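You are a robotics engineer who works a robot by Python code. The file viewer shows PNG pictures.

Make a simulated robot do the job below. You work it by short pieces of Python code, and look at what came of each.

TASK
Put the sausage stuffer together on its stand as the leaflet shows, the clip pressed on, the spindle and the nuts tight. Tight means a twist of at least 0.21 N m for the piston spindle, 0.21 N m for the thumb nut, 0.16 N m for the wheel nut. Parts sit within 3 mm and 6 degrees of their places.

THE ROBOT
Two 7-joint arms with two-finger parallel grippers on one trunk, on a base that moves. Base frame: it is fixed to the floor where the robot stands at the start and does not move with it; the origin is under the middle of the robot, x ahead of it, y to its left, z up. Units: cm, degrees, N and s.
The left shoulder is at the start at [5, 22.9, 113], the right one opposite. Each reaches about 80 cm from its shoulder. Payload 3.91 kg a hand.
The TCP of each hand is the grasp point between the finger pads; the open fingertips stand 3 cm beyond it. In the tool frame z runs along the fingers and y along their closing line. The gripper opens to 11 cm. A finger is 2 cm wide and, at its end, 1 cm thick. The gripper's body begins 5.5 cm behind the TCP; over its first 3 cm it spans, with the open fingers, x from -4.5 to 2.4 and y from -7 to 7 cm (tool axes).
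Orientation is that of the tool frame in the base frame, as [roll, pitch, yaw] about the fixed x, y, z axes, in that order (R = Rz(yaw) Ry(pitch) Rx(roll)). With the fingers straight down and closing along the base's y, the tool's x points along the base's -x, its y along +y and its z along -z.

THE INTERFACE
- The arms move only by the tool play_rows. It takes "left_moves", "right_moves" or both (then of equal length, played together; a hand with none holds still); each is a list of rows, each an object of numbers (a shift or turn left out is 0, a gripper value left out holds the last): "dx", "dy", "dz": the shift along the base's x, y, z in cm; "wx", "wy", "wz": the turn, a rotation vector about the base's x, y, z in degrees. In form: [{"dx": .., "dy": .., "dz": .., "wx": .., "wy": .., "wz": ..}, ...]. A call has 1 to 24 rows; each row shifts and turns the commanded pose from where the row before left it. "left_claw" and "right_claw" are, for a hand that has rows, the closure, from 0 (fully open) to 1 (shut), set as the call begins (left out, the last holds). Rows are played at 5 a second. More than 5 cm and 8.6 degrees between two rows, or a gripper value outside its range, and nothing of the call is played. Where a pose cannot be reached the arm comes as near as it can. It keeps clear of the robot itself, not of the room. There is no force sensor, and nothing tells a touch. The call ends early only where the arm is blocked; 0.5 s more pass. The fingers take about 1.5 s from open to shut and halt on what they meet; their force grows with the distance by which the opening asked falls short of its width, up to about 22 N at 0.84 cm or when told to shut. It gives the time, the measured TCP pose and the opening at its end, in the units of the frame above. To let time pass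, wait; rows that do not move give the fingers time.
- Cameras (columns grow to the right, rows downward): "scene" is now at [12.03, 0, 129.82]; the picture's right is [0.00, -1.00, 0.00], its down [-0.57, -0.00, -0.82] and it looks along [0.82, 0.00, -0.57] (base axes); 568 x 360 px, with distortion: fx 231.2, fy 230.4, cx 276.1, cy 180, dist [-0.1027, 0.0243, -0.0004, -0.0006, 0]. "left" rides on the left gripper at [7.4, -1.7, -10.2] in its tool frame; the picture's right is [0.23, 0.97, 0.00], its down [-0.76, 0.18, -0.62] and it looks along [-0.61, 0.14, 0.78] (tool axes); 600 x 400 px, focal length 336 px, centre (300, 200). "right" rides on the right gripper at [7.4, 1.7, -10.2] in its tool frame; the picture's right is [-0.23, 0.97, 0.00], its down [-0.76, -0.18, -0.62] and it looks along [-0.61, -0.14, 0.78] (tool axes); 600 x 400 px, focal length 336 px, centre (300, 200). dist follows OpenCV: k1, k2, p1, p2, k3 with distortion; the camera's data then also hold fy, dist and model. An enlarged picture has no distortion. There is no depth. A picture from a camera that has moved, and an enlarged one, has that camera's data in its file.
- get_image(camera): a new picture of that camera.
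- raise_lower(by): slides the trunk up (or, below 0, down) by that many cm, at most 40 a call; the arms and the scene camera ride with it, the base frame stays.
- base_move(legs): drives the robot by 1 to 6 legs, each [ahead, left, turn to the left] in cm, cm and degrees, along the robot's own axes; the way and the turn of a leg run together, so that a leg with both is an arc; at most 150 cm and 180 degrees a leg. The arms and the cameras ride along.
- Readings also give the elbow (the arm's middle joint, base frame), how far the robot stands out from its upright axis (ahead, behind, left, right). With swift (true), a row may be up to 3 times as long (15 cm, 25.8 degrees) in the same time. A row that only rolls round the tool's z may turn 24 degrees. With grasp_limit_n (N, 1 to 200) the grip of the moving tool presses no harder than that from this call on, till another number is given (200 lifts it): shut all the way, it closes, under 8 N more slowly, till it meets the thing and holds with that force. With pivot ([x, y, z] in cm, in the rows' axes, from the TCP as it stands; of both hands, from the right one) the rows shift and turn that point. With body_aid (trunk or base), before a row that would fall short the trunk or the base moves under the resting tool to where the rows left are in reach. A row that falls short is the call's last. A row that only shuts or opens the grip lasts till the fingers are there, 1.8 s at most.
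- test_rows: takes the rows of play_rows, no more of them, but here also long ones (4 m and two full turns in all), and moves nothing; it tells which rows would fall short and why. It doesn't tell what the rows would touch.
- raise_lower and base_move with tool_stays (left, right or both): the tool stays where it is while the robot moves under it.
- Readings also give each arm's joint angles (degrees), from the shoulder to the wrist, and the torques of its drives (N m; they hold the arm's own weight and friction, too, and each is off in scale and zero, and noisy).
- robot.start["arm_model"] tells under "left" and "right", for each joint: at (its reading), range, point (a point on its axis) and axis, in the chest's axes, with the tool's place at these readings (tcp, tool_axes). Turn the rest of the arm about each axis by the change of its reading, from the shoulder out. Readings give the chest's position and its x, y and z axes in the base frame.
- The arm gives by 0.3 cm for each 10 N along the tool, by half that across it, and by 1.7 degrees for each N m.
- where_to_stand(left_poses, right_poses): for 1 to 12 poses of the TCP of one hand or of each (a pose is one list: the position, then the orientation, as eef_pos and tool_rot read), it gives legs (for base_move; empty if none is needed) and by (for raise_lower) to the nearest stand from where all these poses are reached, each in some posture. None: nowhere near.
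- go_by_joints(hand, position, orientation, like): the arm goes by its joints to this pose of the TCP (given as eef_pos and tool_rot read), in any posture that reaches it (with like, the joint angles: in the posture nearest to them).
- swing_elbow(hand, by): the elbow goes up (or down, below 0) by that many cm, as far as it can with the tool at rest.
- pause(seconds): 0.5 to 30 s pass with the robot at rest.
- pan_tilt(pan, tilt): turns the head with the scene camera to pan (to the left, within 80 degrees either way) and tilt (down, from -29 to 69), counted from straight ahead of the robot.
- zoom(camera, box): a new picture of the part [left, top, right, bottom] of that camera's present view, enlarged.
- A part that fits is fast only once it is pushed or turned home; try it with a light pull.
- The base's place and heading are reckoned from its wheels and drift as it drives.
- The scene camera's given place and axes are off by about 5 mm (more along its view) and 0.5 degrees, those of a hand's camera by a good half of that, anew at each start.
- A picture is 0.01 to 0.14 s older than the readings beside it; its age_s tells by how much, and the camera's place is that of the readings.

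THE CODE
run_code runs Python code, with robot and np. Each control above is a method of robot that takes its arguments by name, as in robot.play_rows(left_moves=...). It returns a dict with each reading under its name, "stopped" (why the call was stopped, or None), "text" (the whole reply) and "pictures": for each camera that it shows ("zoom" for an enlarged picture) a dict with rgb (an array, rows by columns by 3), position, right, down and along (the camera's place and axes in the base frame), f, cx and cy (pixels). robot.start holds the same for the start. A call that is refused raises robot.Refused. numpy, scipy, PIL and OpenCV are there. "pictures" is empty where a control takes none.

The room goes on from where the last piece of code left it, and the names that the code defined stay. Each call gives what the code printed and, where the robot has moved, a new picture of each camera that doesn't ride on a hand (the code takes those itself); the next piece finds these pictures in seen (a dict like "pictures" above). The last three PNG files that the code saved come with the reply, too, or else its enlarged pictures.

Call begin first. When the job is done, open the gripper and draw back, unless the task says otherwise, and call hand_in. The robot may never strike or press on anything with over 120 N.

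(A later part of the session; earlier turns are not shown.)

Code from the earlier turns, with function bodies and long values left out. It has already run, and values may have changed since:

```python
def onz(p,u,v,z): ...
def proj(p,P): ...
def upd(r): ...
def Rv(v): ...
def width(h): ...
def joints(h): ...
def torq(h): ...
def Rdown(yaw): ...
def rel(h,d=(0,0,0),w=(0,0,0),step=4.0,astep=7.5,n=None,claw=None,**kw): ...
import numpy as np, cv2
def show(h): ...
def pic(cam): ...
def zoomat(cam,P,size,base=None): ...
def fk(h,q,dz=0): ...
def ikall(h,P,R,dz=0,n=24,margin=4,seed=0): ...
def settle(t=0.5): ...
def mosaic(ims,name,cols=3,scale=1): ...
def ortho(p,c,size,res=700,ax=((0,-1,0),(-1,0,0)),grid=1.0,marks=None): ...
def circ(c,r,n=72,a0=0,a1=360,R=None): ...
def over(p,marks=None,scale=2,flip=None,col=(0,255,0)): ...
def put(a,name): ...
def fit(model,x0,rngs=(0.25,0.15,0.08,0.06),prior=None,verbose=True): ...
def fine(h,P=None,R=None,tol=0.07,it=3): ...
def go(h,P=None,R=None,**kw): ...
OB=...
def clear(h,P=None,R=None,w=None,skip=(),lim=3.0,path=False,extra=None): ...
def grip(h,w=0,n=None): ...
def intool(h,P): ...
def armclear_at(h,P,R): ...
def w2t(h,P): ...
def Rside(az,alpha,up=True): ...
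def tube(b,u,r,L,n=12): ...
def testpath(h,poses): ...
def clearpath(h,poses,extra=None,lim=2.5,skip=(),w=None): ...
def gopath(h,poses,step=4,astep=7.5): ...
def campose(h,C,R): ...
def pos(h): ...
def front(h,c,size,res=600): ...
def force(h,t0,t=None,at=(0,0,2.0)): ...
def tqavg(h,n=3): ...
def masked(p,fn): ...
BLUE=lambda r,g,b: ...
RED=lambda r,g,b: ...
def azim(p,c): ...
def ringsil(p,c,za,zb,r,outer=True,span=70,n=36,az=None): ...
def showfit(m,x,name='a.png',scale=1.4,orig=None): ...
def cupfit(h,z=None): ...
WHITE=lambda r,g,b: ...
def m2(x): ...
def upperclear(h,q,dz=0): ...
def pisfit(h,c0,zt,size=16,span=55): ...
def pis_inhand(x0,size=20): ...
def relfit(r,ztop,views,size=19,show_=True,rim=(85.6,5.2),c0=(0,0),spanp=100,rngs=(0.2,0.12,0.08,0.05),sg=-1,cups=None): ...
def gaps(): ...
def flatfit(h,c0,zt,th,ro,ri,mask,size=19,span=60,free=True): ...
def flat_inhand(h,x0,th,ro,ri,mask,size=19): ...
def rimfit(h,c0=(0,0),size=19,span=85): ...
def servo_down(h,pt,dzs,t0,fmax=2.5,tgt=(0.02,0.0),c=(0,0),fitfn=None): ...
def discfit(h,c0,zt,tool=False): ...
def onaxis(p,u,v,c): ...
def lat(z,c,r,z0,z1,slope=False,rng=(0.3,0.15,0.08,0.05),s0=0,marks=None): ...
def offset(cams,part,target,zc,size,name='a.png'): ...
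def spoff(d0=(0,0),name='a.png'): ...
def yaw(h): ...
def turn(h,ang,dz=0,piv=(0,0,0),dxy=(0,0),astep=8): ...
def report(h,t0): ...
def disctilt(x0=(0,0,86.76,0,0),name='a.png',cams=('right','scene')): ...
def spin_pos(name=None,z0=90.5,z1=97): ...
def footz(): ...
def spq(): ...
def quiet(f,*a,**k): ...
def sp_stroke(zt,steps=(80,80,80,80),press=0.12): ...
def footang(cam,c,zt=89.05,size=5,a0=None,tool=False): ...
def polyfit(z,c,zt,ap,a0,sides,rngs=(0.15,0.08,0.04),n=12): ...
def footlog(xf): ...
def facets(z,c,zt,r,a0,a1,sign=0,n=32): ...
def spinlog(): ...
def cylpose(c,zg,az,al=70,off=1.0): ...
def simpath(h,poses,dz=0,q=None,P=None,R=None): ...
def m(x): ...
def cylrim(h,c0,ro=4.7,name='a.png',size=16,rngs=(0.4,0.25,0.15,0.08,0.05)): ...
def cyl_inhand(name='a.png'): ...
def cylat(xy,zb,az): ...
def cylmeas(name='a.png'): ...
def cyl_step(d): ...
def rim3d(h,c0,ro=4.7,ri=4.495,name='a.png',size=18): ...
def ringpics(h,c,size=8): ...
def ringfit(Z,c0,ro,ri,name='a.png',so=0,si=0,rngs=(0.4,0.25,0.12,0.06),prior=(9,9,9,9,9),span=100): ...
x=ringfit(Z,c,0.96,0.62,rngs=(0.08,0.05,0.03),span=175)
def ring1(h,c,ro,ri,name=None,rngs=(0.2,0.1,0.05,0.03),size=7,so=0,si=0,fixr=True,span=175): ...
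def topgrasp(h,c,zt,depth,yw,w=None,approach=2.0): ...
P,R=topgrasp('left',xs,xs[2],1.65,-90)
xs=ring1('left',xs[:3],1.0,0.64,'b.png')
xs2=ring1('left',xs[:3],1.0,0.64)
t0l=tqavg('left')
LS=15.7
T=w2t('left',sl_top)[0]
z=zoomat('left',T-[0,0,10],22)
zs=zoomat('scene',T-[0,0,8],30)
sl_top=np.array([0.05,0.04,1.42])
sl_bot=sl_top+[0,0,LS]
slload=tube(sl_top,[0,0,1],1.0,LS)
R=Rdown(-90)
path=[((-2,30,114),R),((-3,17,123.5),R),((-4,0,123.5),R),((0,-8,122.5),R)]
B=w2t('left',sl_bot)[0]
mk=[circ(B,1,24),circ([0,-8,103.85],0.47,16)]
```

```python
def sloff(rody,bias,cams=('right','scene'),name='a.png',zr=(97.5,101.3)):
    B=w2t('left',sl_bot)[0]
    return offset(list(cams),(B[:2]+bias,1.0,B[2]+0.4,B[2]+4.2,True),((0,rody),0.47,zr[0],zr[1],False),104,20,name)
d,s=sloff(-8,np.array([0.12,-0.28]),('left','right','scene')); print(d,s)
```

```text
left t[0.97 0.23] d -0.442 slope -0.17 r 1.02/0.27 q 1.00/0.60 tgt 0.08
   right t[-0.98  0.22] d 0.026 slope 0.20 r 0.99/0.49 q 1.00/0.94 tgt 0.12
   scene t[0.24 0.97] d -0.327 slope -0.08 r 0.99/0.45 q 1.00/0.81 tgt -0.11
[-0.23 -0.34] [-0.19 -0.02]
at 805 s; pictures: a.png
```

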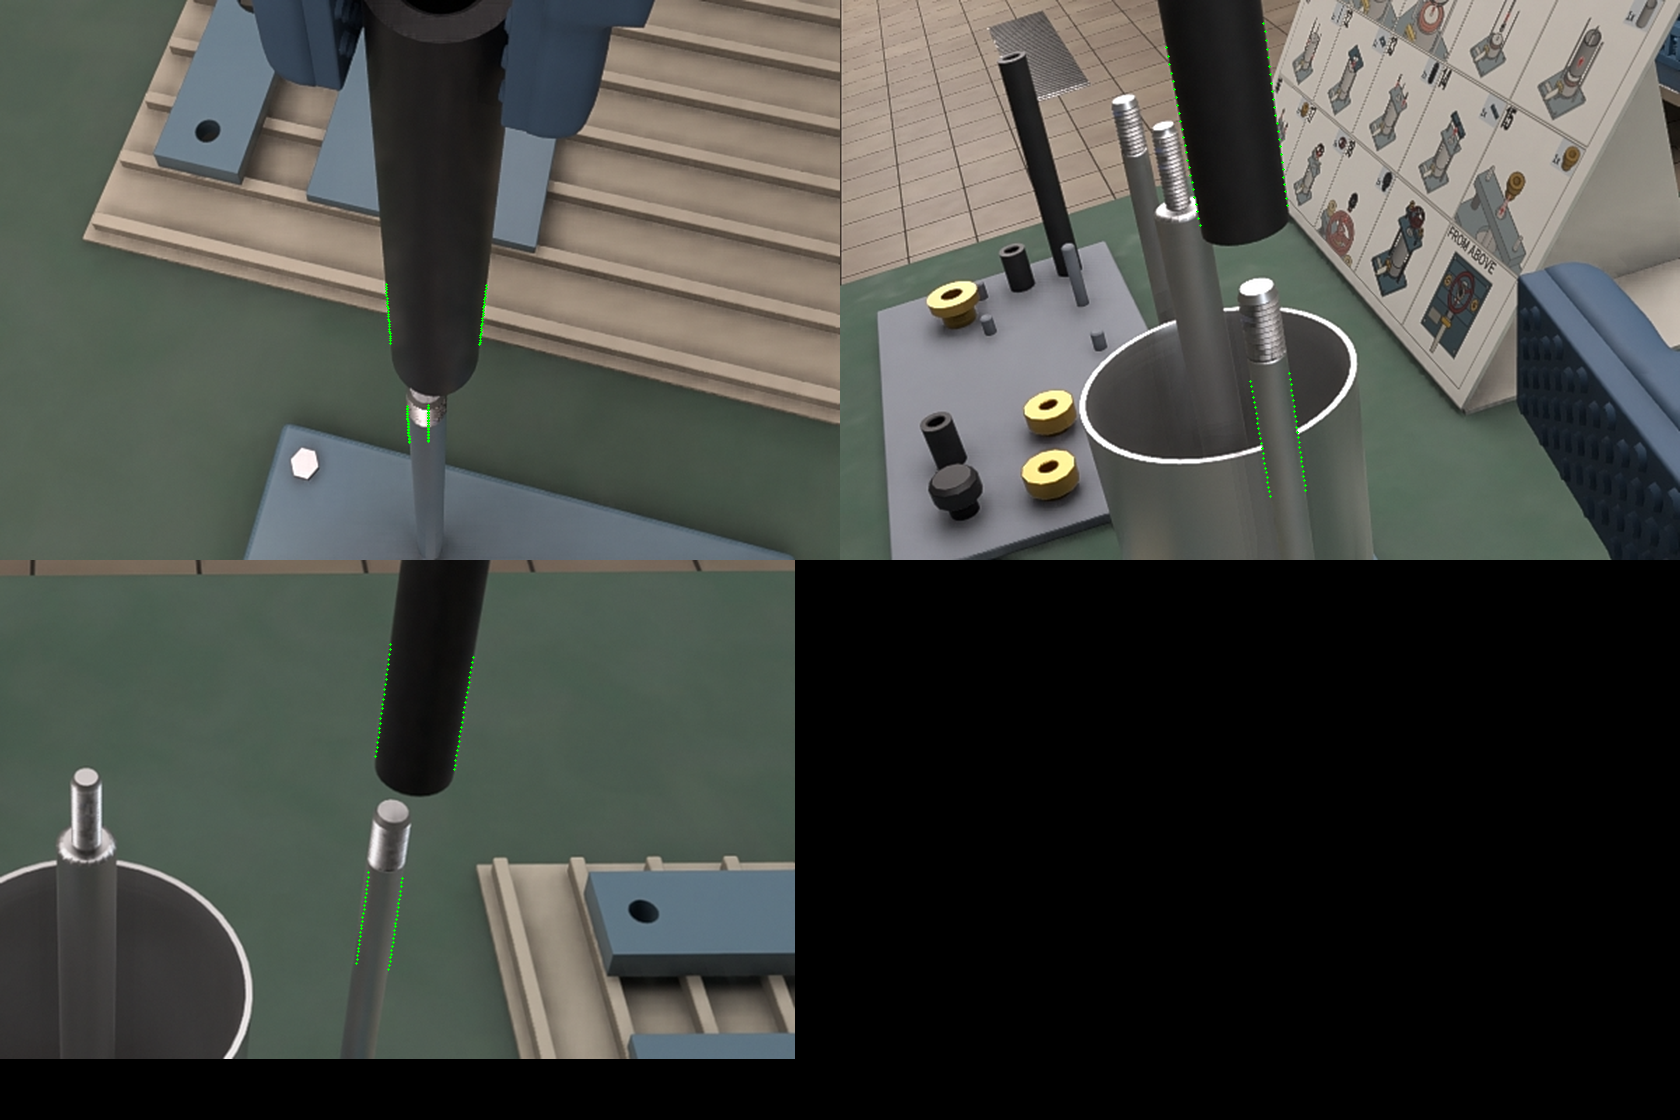

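```python
bias=np.array([0.12,-0.28])
def sl_align(rody,bias,zb=104.35,n=3,tol=0.07):
    for i in range(n):
        d,s=sloff(rody,bias,name='a.png'); B=w2t('left',sl_bot)[0]
        bias=np.array([0,rody])+d-B[:2]+np.array([-0.05,-0.05])
        print('off',d,'lean',s,'B',B)
        if np.linalg.norm(d)<tol and abs(B[2]-zb)<0.25: break
        rel('left',[-d[0],-d[1],zb-B[2]],step=0.6); settle()
    return bias
bias=sl_align(-8,bias)
```

```text
right t[-0.98  0.22] d 0.026 slope 0.19 r 0.99/0.49 q 1.00/0.92 tgt 0.12
   scene t[0.24 0.97] d -0.328 slope -0.09 r 0.99/0.45 q 1.00/0.77 tgt -0.11
off [-0.1  -0.31] lean [-0.21 -0.04] B [ -0.37  -8.07 105.44]
   right t[-0.97  0.23] d -0.132 slope 0.16 r 0.99/0.50 q 0.96/0.85 tgt 0.13
   scene t[0.23 0.97] d 0.141 slope -0.02 r 0.99/0.46 q 1.00/0.69 tgt -0.11
off [0.16 0.11] lean [-0.16  0.02] B [ -0.04  -7.64 104.21]
   right t[-0.98  0.22] d 0.025 slope 0.15 r 0.99/0.50 q 0.98/0.96 tgt 0.13
   scene t[0.23 0.97] d 0.006 slope -0.07 r 0.99/0.46 q 1.00/0.71 tgt -0.11
off [-0.02  0.01] lean [-0.16 -0.03] B [ -0.27  -7.74 104.46]
at 808 s; pictures: scene, a.png
```

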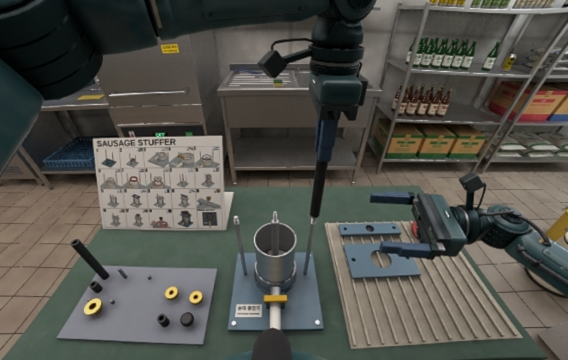

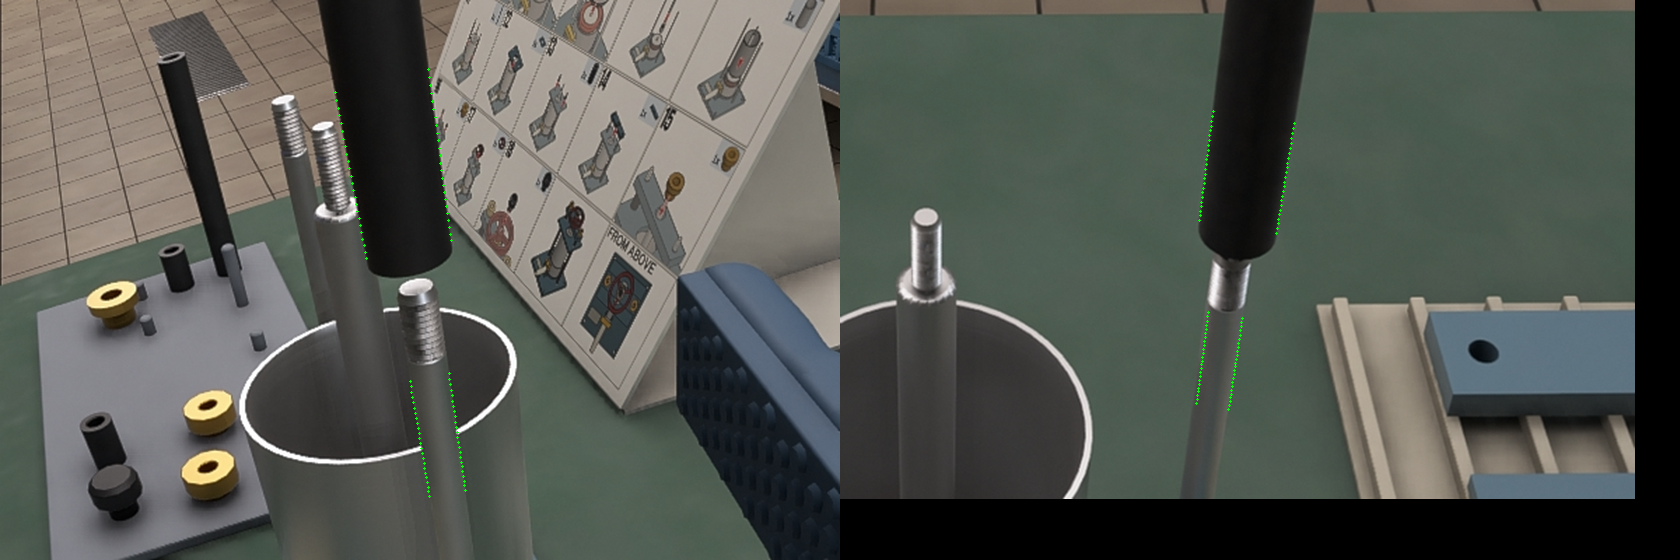

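```python
def slip_check():
    x=quiet(ring1,'left',w2t('left',sl_top)[0],1.0,0.64,rngs=(0.15,0.08,0.04),fixr=False); return intool('left',x[:3])-sl_top
def lower(h,dzs,pt,fmax=5,xy=None,chk=None,step=1.5):
    t0=torq(h)
    for dz in dzs:
        p0=pos(h); c=np.zeros(2) if xy is None else np.clip((np.array(xy)-w2t(h,pt)[0][:2])*0.7,-0.2,0.2)
        r=rel(h,[c[0],c[1],-dz],step=step if dz>1 else 0.35); settle(); F=force(h,t0)
        print('cmd %.2f got %.2f'%(dz,p0[2]-pos(h)[2]),'pt',w2t(h,pt)[0],'F',F[:3].round(1),'M',F[3:].round(2),'w',width(h),'' if chk is None else chk())
        if r.get('stopped') or F[2]<-fmax: return False
        if dz>1: t0=torq(h)
    return True
ok=lower('left',[0.5,0.5,0.7,1.0,2],sl_bot,chk=slip_check)
put(over(zoomat('right',[0,-8,104],20),None,1.3),'a.png')
```

```text
cmd 0.50 got 0.72 pt [ -0.05  -7.68 103.74] F [-0.3 -0.2  0.3] M [ 0.03 -0.09  0.02] w 1.91 [-0.03 -0.05 -0.  ]
cmd 0.50 got 0.39 pt [ -0.2   -7.73 103.35] F [ 0.1 -0.7  0.4] M [0.12 0.03 0.  ] w 1.91 [-0.03 -0.05 -0.  ]
cmd 0.70 got 0.71 pt [ -0.16  -7.75 102.64] F [-0.8 -0.5  0.4] M [ 0.09 -0.16  0.01] w 1.91 [-0.03 -0.05  0.  ]
cmd 1.00 got 1.05 pt [ -0.06  -7.86 101.6 ] F [ 0.  -1.2  0.7] M [ 0.23 -0.01 -0.01] w 1.91 [-0.03 -0.05  0.  ]
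cmd 2.00 got 1.94 pt [-0.21 -7.86 99.66] F [-1.2 -0.8  0.8] M [ 0.37 -0.08  0.01] w 1.91 [-0.03 -0.05  0.  ]
at 814 s; pictures: scene, a.png
```

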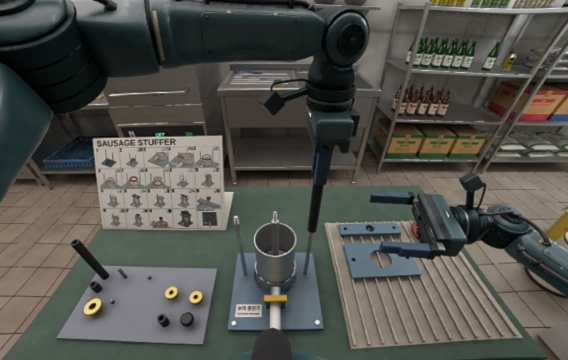

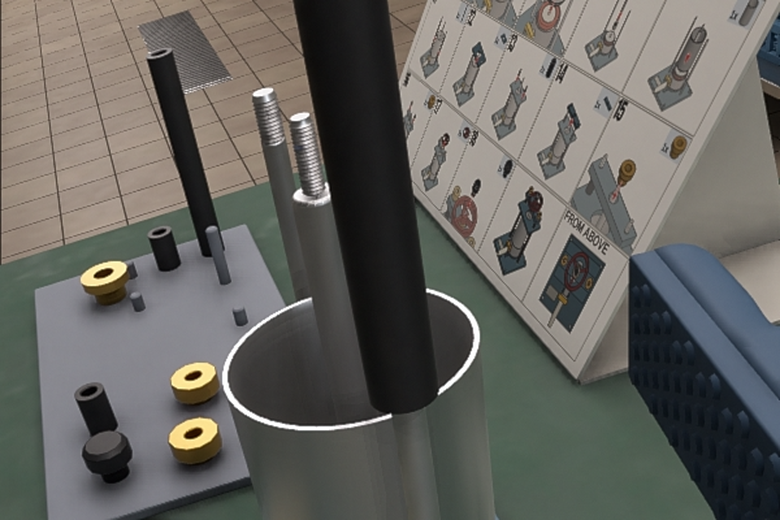

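```python
Pend=np.array([-0.1,-7.85,81.22+0.3+sl_bot[2]]); print(Pend,clear('left',Pend,Rdown(-90),3.2),armclear_at('left',Pend,Rdown(-90)))
ok=lower('left',[3,3,3,3,3],sl_bot,xy=(-0.12,-7.85),chk=slip_check,fmax=7)
print(ok)
mosaic([over(zoomat('right',[0,-8,100],24),None,1.3),over(pic('left'),None,1.3)],'a.png',2)
```

```text
[-0.1  -7.85 98.64] {'fingers-rodR': 1.03, 'fingers-cylinder': 2.29, 'body-rodR': 0.14, 'cam-spindle': 2.48} ({}, array([ 101.,   -4., -114.,   78.,  107.,  -69.,  -14.]), np.float64(0.0))
cmd 3.00 got 3.05 pt [-0.03 -7.8  96.61] F [-0.  -0.7 -0. ] M [-0.06 -0.18  0.  ] w 1.91 [-0.03 -0.05  0.  ]
cmd 3.00 got 2.93 pt [-0.01 -7.8  93.68] F [-0.9  0.   0.4] M [ 0.02 -0.11 -0.01] w 1.91 [-0.03 -0.04  0.  ]
cmd 3.00 got 3.06 pt [-0.01 -7.78 90.62] F [-4.1 -2.3 -2.3] M [0.03 0.01 0.  ] w 1.91 [-0.03 -0.04 -0.  ]
cmd 3.00 got 2.97 pt [-0.07 -7.92 87.65] F [-1.3  1.8 -0.2] M [ 0.05 -0.21  0.01] w 1.91 [-0.03 -0.04 -0.  ]
cmd 3.00 got 2.77 pt [ 0.03 -7.86 84.88] F [-0.   0.9  0.4] M [ 0.1  -0.03 -0.01] w 1.91 [-0.03 -0.04 -0.  ]
True
at 822 s; pictures: scene, a.png
```

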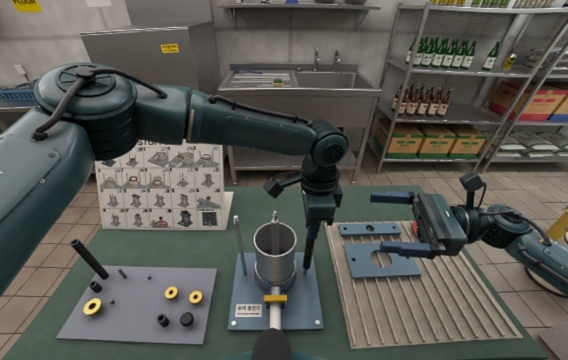

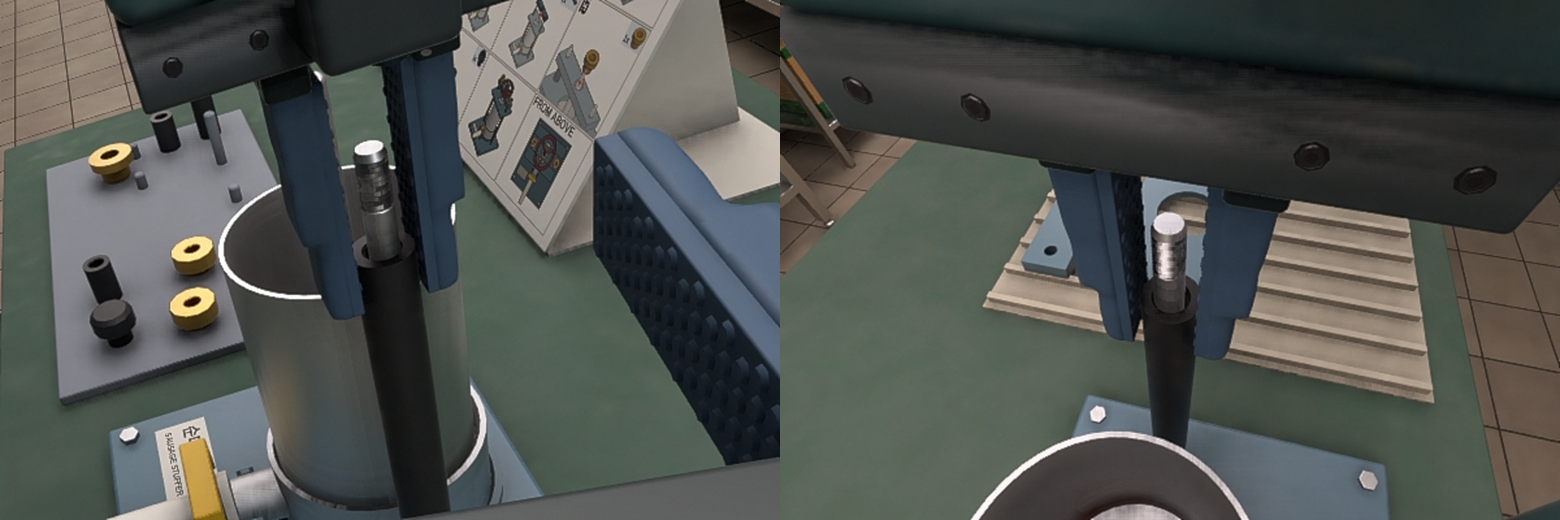

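```python
ok=lower('left',[2.4,0.45,0.35],sl_bot,xy=(-0.08,-7.87),chk=None,fmax=4)
grip('left',3.6)
x=quiet(ring1,'left',[0,-7.9,96.9],1.0,0.64,name='a.png',rngs=(0.3,0.15,0.08,0.04)); print(x)
go('left',pos('left')+[0,0,11],Rdown(-90),step=2.5); grip('left',4.5)
OB['slR']=('cyl',0,-8,1.05,81,97)
R=Rdown(-90)
path=[((-2,0,111),R),((-3,20,109),R),((-1.8,47.2,103),R)]
print(clearpath('left',path),testpath('left',path)); simpath('left',path)
```

```text
cmd 2.40 got 2.57 pt [-0.13 -7.92 82.3 ] F [-0.4 -2.8 -0.4] M [-0.12 -0.22 -0.02] w 1.91 
cmd 0.45 got 0.40 pt [ 0.08 -7.89 81.91] F [-0.4  1.5 -0.8] M [0.04 0.04 0.  ] w 1.91 
cmd 0.35 got 0.41 pt [ 0.06 -7.85 81.5 ] F [-2.4  3.3 -1.6] M [0.17 0.01 0.03] w 1.92 
[ 0.25 -9.2  94.97  1.    0.99]
{'fingers-spindle': 2.36} every row is in reach
  q [ 116.   13. -107.   95.  115.  -78.  -15.] err 0.00 margin 36 elbow [-11.  28. 135.] {}
  q [ 120.   48. -116.  114.  107.  -80.  -30.] err 0.00 margin 30 elbow [-19.  45. 133.] {}
  q [ 118.   78. -124.   94.   95.  -83.  -75.] err 0.00 margin 23 elbow [-31.  53. 125.] {}
at 829 s; pictures: scene, a.png
```

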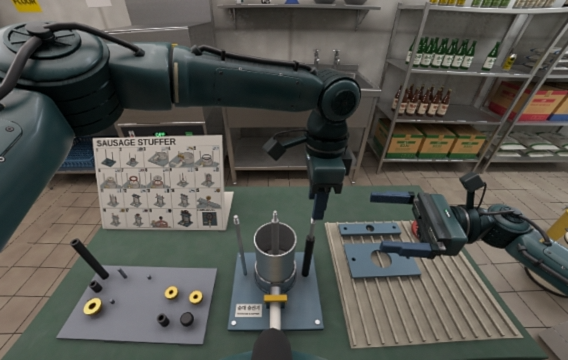

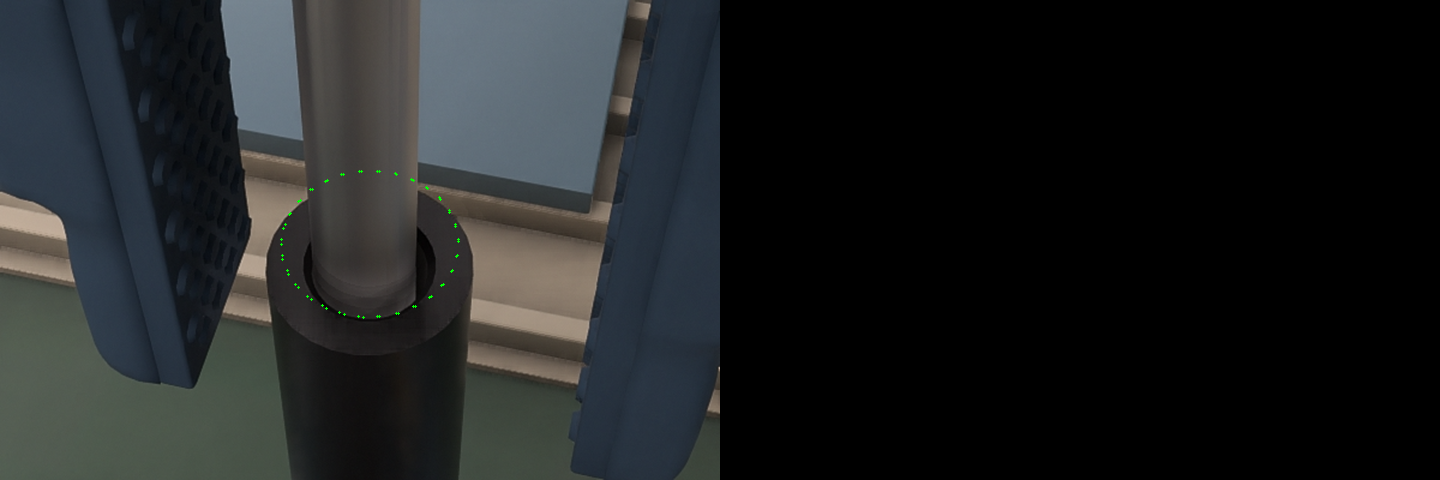

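```python
gopath('left',path); fine('left',(-1.8,47.2,101),R); show('left')
def findhole(h,c,size=8,rad=1.5):
    z=zoomat(h,c,size); g=cv2.GaussianBlur(z['rgb'].astype(np.float32).mean(2),(0,0),2)
    u,v=proj(z,c)[0]; k=z['f']/((np.array(c)-z['position'])@z['along']); yy,xx=np.mgrid[:g.shape[0],:g.shape[1]]
    gg=cv2.GaussianBlur(g,(0,0),k*0.3)-cv2.GaussianBlur(g,(0,0),k*0.6); gg[np.hypot(xx-u,yy-v)>rad*k]=99
    j=np.unravel_index(np.argmin(gg),gg.shape); return onz(z,j[1]+.5,j[0]+.5,c[2]),z
c,z=findhole('left',[-1.75,47.15,96.4],rad=0.6); print(c)
xs=ring1('left',c,1.0,0.64,'a.png',rngs=(0.12,0.08,0.05,0.03))
```

```text
left P [ -1.77  47.15 101.02] rot(vs down) [ -0.18   0.12 -90.24] w 4.51 j [ 115.4   77.1 -124.2   93.9   95.   -80.4  -75.3] tq [ 9.27 -5.14  5.57 -0.5   0.01  0.08  0.06] elbow [-30.71  52.69 125.12] chest [-44.17   0.06 122.29]
[-1.78 47.06 96.4 ]
fit [-1.745, 47.14, 96.453, 1.0, 0.638] n 62 med|r| mm 0.01 inl 1.00
at 837 s; pictures: scene, a.png
```

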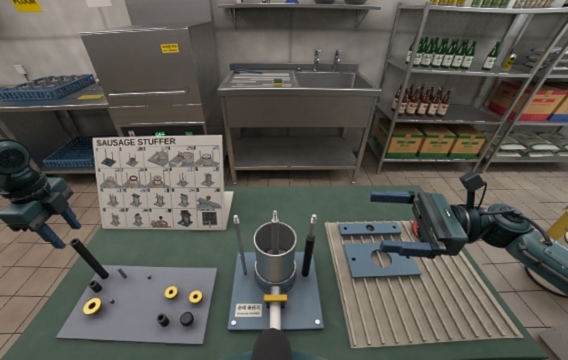

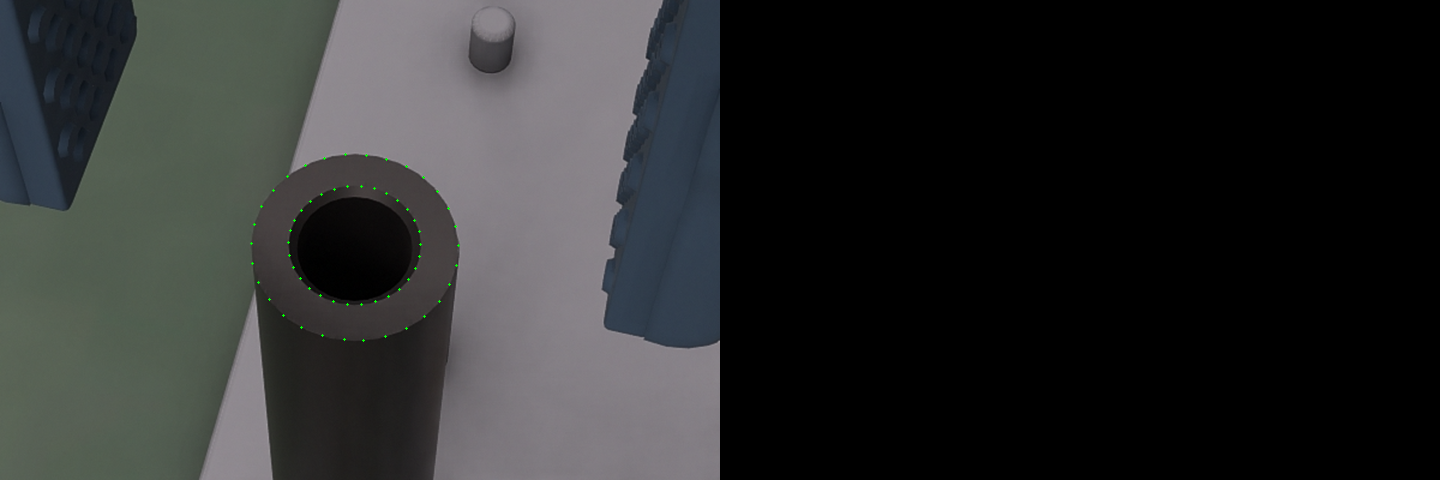

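```python
P,R=topgrasp('left',xs,xs[2],1.62,-90)
go('left',P,R,step=1.5); fine('left',P,R)
xs=ring1('left',xs[:3],1.0,0.64); sl_top=intool('left',xs[:3]); print('in tool',sl_top)
assert abs(sl_top[1])<0.3 and abs(sl_top[0])<0.3
print(grip('left',0,10),grip('left',0,200)); sl_top[1]=0.02; sl_bot=sl_top+[0,0,LS]; slload=tube(sl_top,[0,0,1],1.0,LS)
rel('left',[0,0,3],step=1); rel('left',[0,0,7.5],step=2); settle(); print(slip_check())
OB.pop('sl1'); OB['peg3']=('cyl',-1.8,47.1,0.45,81,87)
path=[((-2,30,115),R),((-1,17,123.5),R),((0,8.2,122.5),R)]
print(clearpath('left',path,extra=slload),testpath('left',path))
gopath('left',path); show('left')
Ro=Rside(72,86); Po=campose('right',[-11,-28,116],Ro); print(clear('right',Po,Ro,path=True)); go('right',Po,Ro)
B=w2t('left',sl_bot)[0]; print(B)
mk=[circ(B,1,24),circ([0,8,103.85],0.47,16)]
mosaic([over(zoomat(c,[0,8,105],14),mk,1.2) for c in('scene','right')],'a.png',2)
```

```text
fit [-1.703, 47.242, 96.428, 1.0, 0.637] n 63 med|r| mm 0.01 inl 0.98
in tool [0.01 0.09 1.41]
1.95 1.88
[ 0.   -0.03 -0.  ]
{'load-rodL': 1.52} every row is in reach
left P [  0.13   8.31 122.34] rot(vs down) [ -0.11   0.15 -89.82] w 1.88 j [ 124.7   24.7 -102.4   90.2  121.3  -93.3  -26.8] tq [13.28  0.02  4.84 -2.8   0.02  0.04  0.05] elbow [-15.02  34.19 138.66] chest [-44.14   0.08 122.52]
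{}
[  0.1    8.35 105.22]
at 852 s; pictures: scene, a.png
```

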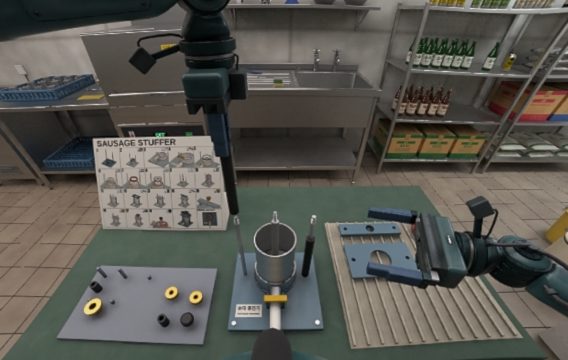

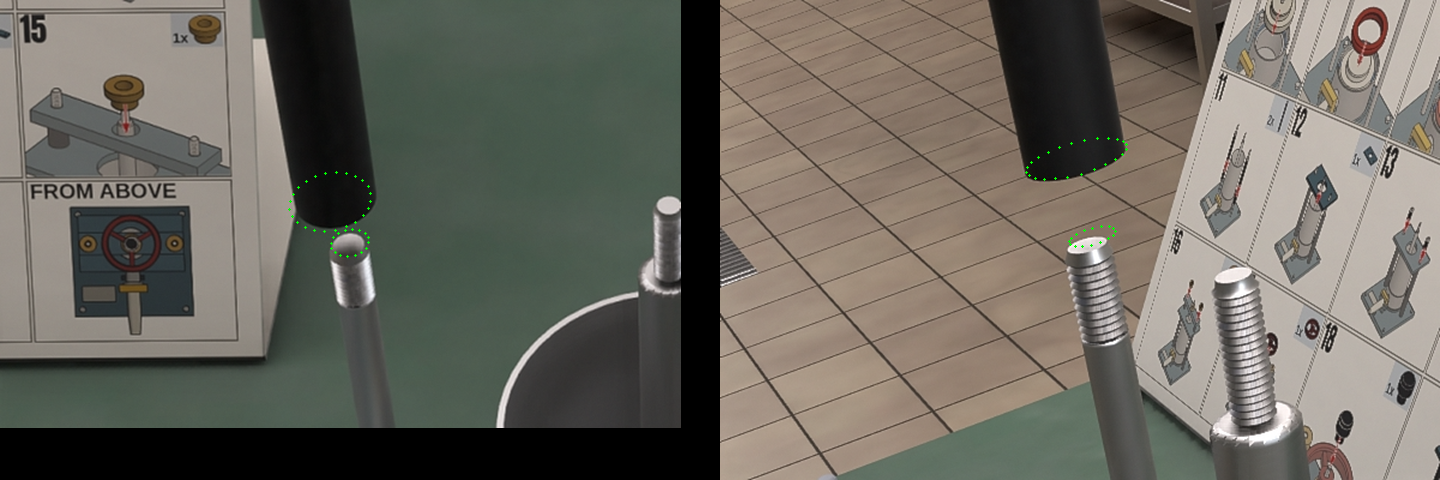

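```python
bias=sl_align(8,np.array([0.,0.]),n=4)
```

```text
right t[-0.96  0.29] d -0.117 slope -0.16 r 0.99/0.49 q 0.58/0.96 tgt 0.15
   scene t[-0.25  0.97] d 0.093 slope -0.21 r 1.00/0.44 q 1.00/0.67 tgt 0.08
off [0.16 0.14] lean [ 0.12 -0.18] B [  0.1    8.35 105.22]
   right t[-0.96  0.28] d 0.067 slope -0.26 r 0.98/0.49 q 0.79/0.96 tgt 0.13
   scene t[-0.24  0.97] d 0.002 slope -0.18 r 0.99/0.45 q 0.94/0.62 tgt 0.07
off [-0.07 -0.02] lean [ 0.24 -0.12] B [ -0.21   8.21 104.49]
   right t[-0.96  0.28] d -0.035 slope -0.25 r 0.98/0.49 q 0.83/0.94 tgt 0.13
   scene t[-0.24  0.97] d -0.026 slope -0.19 r 0.99/0.45 q 0.92/0.62 tgt 0.07
off [ 0.03 -0.02] lean [ 0.21 -0.14] B [ -0.18   8.31 104.38]
at 854 s; pictures: scene, a.png
```

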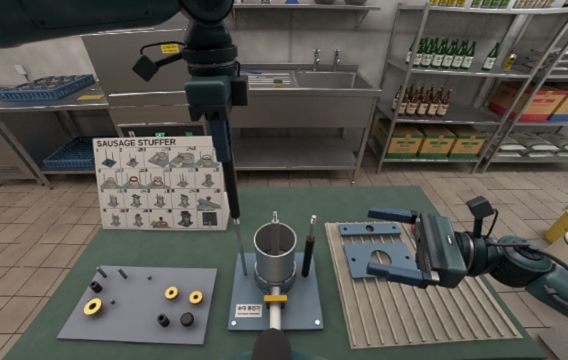

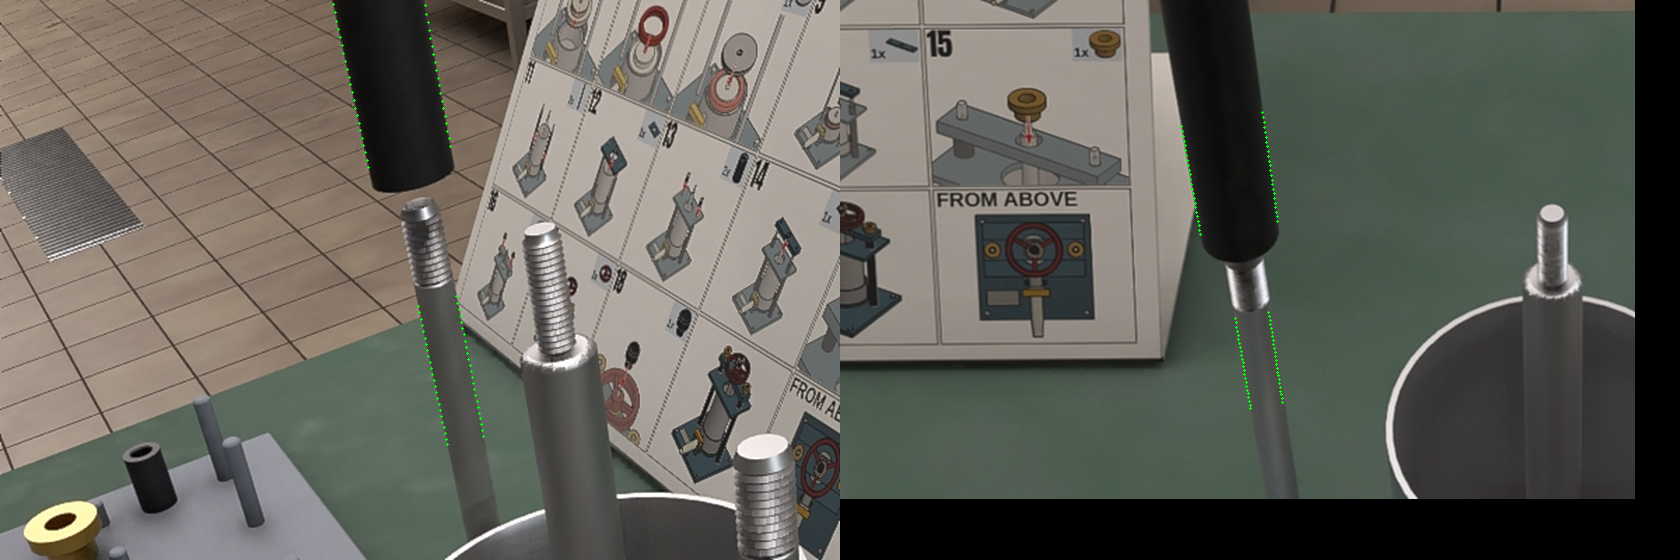

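```python
Pend=np.array([-0.1,8.15,81.22+0.3+sl_bot[2]]); print(Pend,clear('left',Pend,Rdown(-90),3.6),armclear_at('left',Pend,Rdown(-90)))
ok=lower('left',[0.5,0.5,0.7,1.0,2],sl_bot,chk=slip_check)
assert ok
ok=lower('left',[3,3,3,3,3],sl_bot,xy=(-0.12,8.18),chk=slip_check,fmax=7)
print(ok)
put(over(pic('left'),None,1.3),'a.png')
```

```text
[-0.1   8.15 98.63] {'fingers-rodL': 1.23, 'fingers-cylinder': 2.63, 'body-rodL': 0.13, 'body-spindle': 2.85} ({}, array([ 103.,   25., -116.,  101.,   99.,  -68.,  -18.]), np.float64(0.0))
cmd 0.50 got 0.51 pt [ -0.1    8.29 103.88] F [ 0.4 -0.8  0.1] M [0.15 0.08 0.02] w 1.88 [ 0.   -0.02 -0.  ]
cmd 0.50 got 0.56 pt [ -0.07   8.26 103.32] F [0.4 0.2 0.1] M [0.01 0.05 0.  ] w 1.88 [ 0.   -0.02  0.  ]
cmd 0.70 got 0.77 pt [ -0.02   8.28 102.55] F [ 1.1 -0.5  0.3] M [ 0.15  0.1  -0.01] w 1.88 [ 0.   -0.03  0.  ]
cmd 1.00 got 0.82 pt [ -0.1    8.26 101.73] F [-0.1 -0.2 -0. ] M [ 0.03 -0.03  0.01] w 1.88 [ 0.   -0.02  0.  ]
cmd 2.00 got 1.84 pt [-0.17  8.32 99.89] F [-0.9 -0.8 -0.1] M [ 0.18 -0.11 -0.  ] w 1.88 [ 0.   -0.02 -0.  ]
cmd 3.00 got 2.99 pt [-0.08  8.14 96.9 ] F [-0.1  0.9  0. ] M [-0.26 -0.12  0.01] w 1.88 [ 0.   -0.02  0.  ]
cmd 3.00 got 3.12 pt [-0.18  8.32 93.78] F [-1.4 -0.1  0.4] M [ 0.15 -0.21 -0.  ] w 1.88 [ 0.01 -0.02 -0.  ]
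cmd 3.00 got 3.10 pt [-0.13  8.22 90.68] F [ 0.2 -0.6 -0.2] M [-0.07 -0.05 -0.01] w 1.88 [ 0.   -0.02  0.  ]
cmd 3.00 got 2.89 pt [-0.13  8.3  87.79] F [-0.6 -2.6 -0.8] M [ 0.13 -0.2  -0.01] w 1.88 [ 0.01 -0.02 -0.  ]
cmd 3.00 got 2.95 pt [-0.12  8.21 84.83] F [-0.5 -2.1 -0.8] M [-0.13 -0.25  0.05] w 1.88 [ 0.01 -0.02  0.  ]
True
at 868 s; pictures: scene, a.png
```

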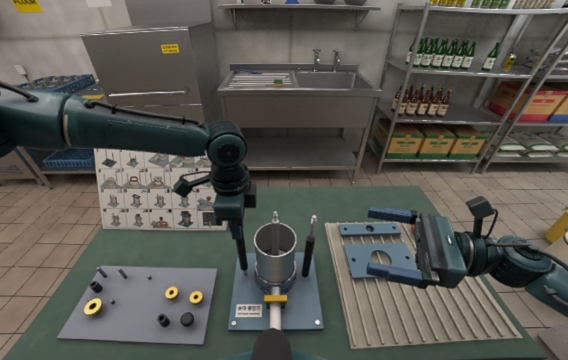

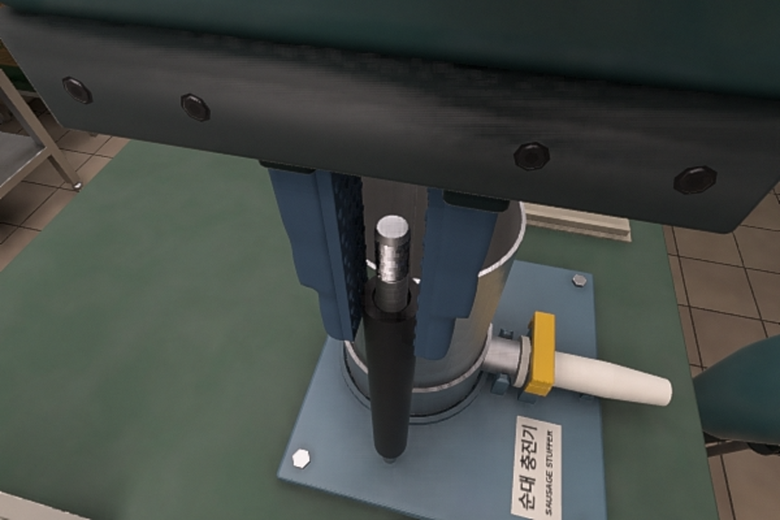

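```python
ok=lower('left',[2.4,0.45,0.35],sl_bot,xy=(-0.08,8.2),chk=None,fmax=4)
grip('left',3.6)
go('left',pos('left')+[0,0,11],Rdown(-90),step=2.5)
OB['slL']=('cyl',0,8,1.05,81,97)
go('left',(-3,22,110),Rdown(-90))
a=over(zoomat('right',[0,0,95],30),None,1.4); b=over(zoomat('scene',[0,0,90],40),None,1.4)
mosaic([a,b],'a.png',2)
print(fk('right',joints('right'))[0],joints('right'))
```

```text
cmd 2.40 got 2.38 pt [-0.16  8.15 82.46] F [0.6 2.2 0.5] M [ 0.01 -0.1  -0.02] w 1.88 
cmd 0.45 got 0.38 pt [-0.12  8.2  82.08] F [ 0.2 -0.5 -0.4] M [ 0.03 -0.02 -0.  ] w 1.88 
cmd 0.35 got 0.61 pt [-0.16  8.28 81.47] F [ 0.1 -2.3 -0.7] M [-0.05 -0.06 -0.  ] w 1.88 
[ -9.45 -18.43 107.95] [-19.5  67.4   2.  127.4 -33.   38.9 -87. ]
at 876 s; pictures: scene, a.png
```

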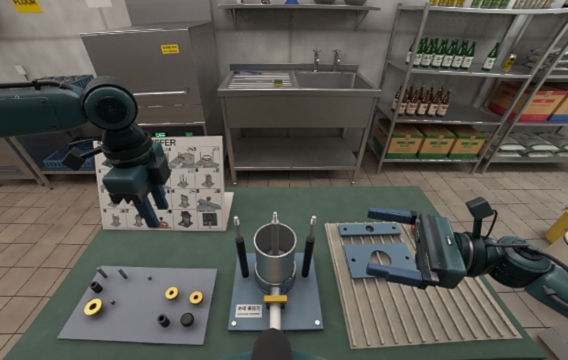

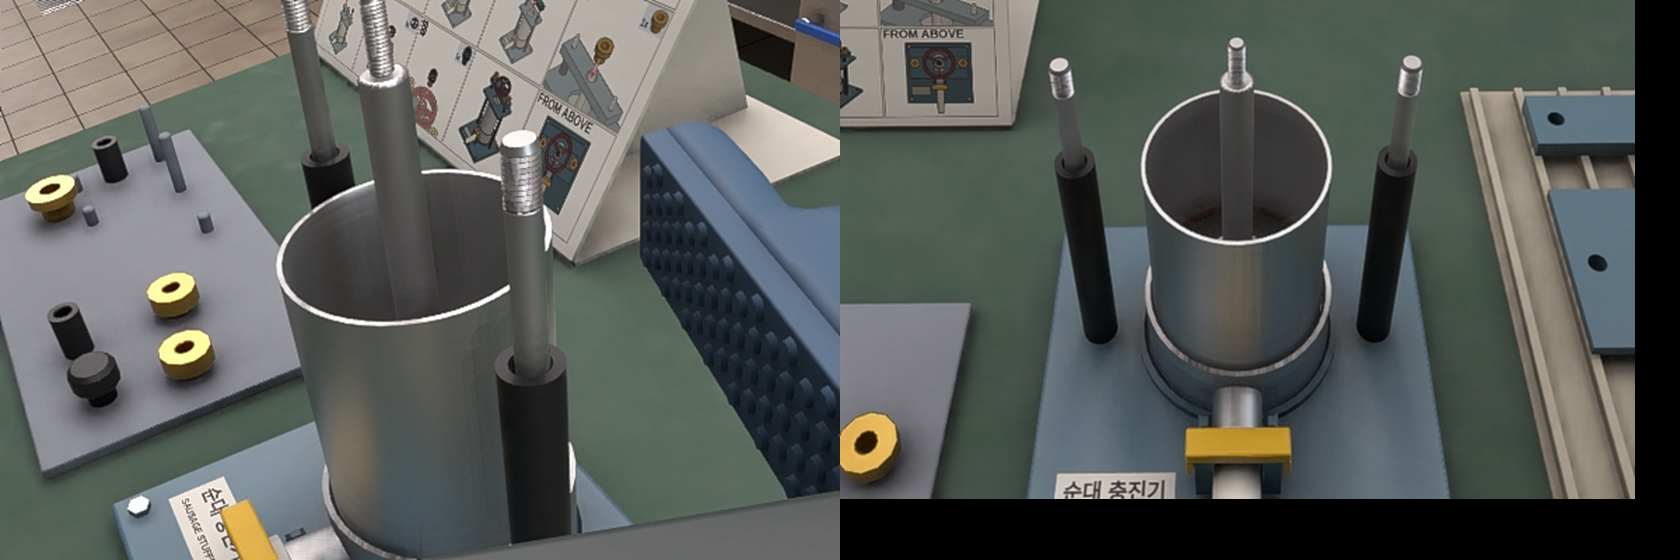

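```python
path=[((-5,-24,108),Rside(80,50)),((2,-24,104),Rdown(-90))]
print(clearpath('right',path),testpath('right',path)); simpath('right',path)
print([(s[0].round(0).tolist(),round(s[1]),s[2].round(0).tolist()) for s in ikall('right',(2,-24,104),Rdown(-90))[:5]])
```

```text
{} every row is in reach
  q [ 25.  74. -21. 117. -63.  68. -52.] err 0.00 margin 27 elbow [-34. -52. 115.] {}
  q [  63.   45.  -53.  103. -106.  110.  -42.] err 0.00 margin 5 elbow [-18. -44. 113.] {}
[([92.0, 52.0, -93.0, 103.0, -89.0, 89.0, -39.0], 26, [-19.0, -46.0, 123.0]), ([75.0, 50.0, -70.0, 103.0, -98.0, 100.0, -40.0], 15, [-18.0, -45.0, 118.0]), ([72.0, 49.0, -65.0, 103.0, -99.0, 103.0, -40.0], 12, [-18.0, -45.0, 117.0]), ([125.0, 41.0, -137.0, 103.0, 113.0, -64.0, 135.0], 10, [-19.0, -42.0, 135.0]), ([-56.0, 138.0, 44.0, 103.0, 111.0, -65.0, 136.0], 9, [-19.0, -43.0, 135.0])]
at 876 s; pictures: scene
```

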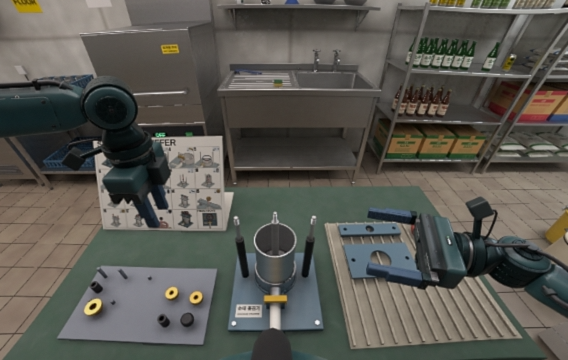

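```python
gopath('right',path); upd(robot.swing_elbow(hand='right',by=12)); show('right')
go('right',(5,-22,101),Rdown(-90)); show('right')
pA=pic('right'); zA=zoomat('right',[5,-30,82],36,pA)
put(over(pA,None,1.6),'a.png'); put(ortho(zA,[6.5,-30,82],26,900),'b.png')
```

```text
right P [  2.11 -23.96 104.07] rot(vs down) [  0.11  -0.07 -89.99] w 11.03 j [ 103.    50.5 -105.9  102.6  -83.3   82.5  -39.6] tq [12.25 -0.45  7.28 -2.45 -0.29  0.02 -0.1 ] elbow [-18.72 -45.43 126.98] chest [-44.15   0.07 122.5 ]
right P [  5.07 -22.28 100.78] rot(vs down) [  0.06  -0.07 -89.92] w 11.03 j [  98.3   44.2 -106.2   94.4  -84.9   79.1  -41.3] tq [14.39  0.68  7.   -1.98 -0.23  0.   -0.1 ] elbow [-16.04 -43.22 125.33] chest [-44.14   0.08 122.51]
at 883 s; pictures: scene, a.png, b.png
```

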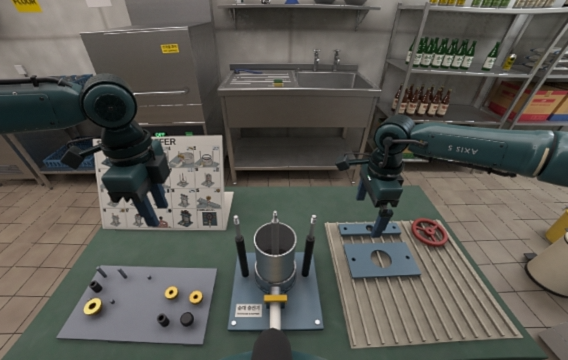

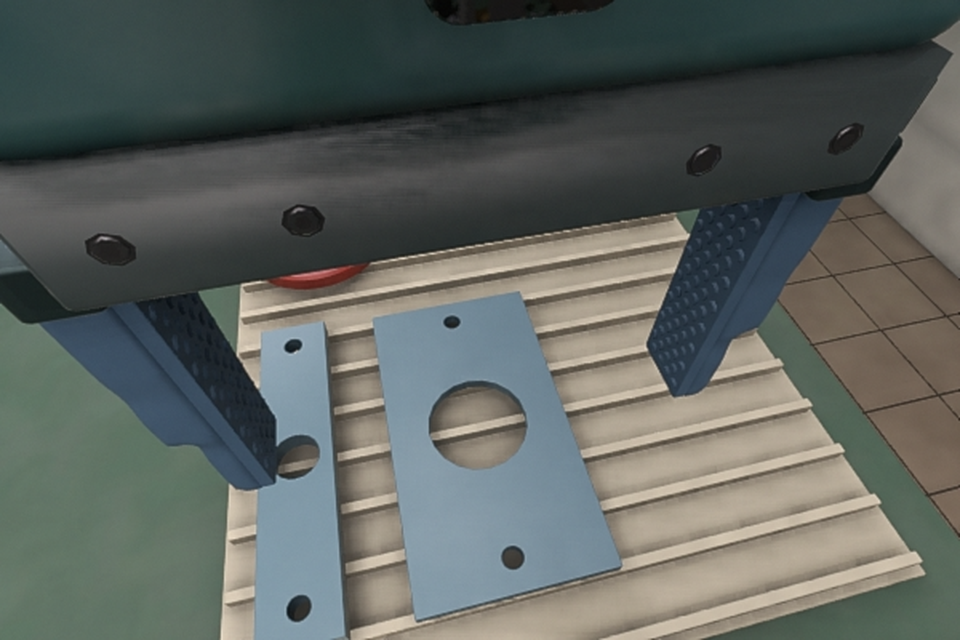

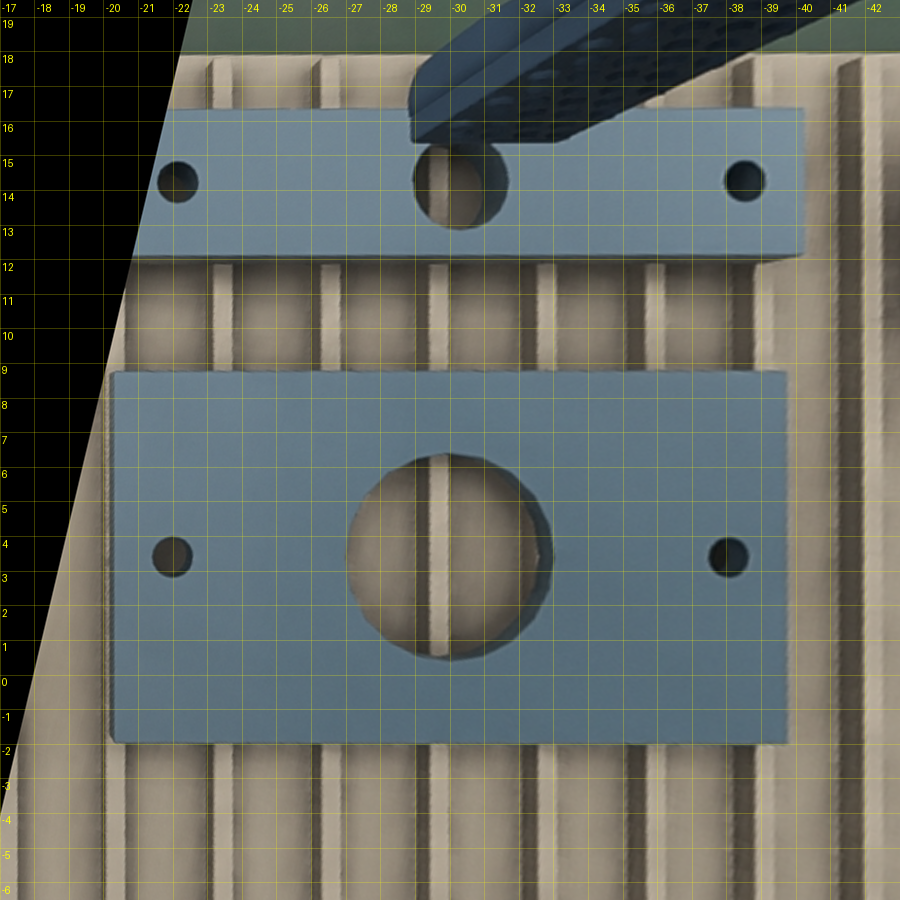

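```python
def seg(a,b,n=16,t0=0.06,t1=0.94): a,b=np.array(a,float),np.array(b,float); return a+(b-a)*np.linspace(t0,t1,n)[:,None]
def platelines(W,L,rb,rh,S=8.0,which='abcdefg'):
    d={'a':seg([W/2,-L/2,0],[W/2,L/2,0],24),'b':seg([-W/2,-L/2,0],[-W/2,L/2,0],24),'c':seg([-W/2,L/2,0],[W/2,L/2,0]),'d':seg([-W/2,-L/2,0],[W/2,-L/2,0]),
       'e':circ([0,0,0],rb,40,0,355),'f':circ([0,S,0],rh,20,0,350),'g':circ([0,-S,0],rh,20,0,350)}
    return [d[k] for k in which]
zB=zoomat('right',[3.4,-30,82],30)
def m(x):
    R=Rv([0,0,x[3]]); return [(zB,l@R.T+x[:3]) for l in platelines(x[4],x[5],x[6],x[7])]
x=fit(m,[3.4,-30,82.05,0,10.72,19.4,2.97,0.58],rngs=(0.15,0.08,0.05,0.04)); xl=x
showfit(m,x,'a.png',1.6)
```

```text
fit [3.411, -29.957, 82.112, -0.029, 10.699, 19.399, 2.98, 0.575] n 148 med|r| mm 0.08 inl 0.89
at 883 s; pictures: a.png
```

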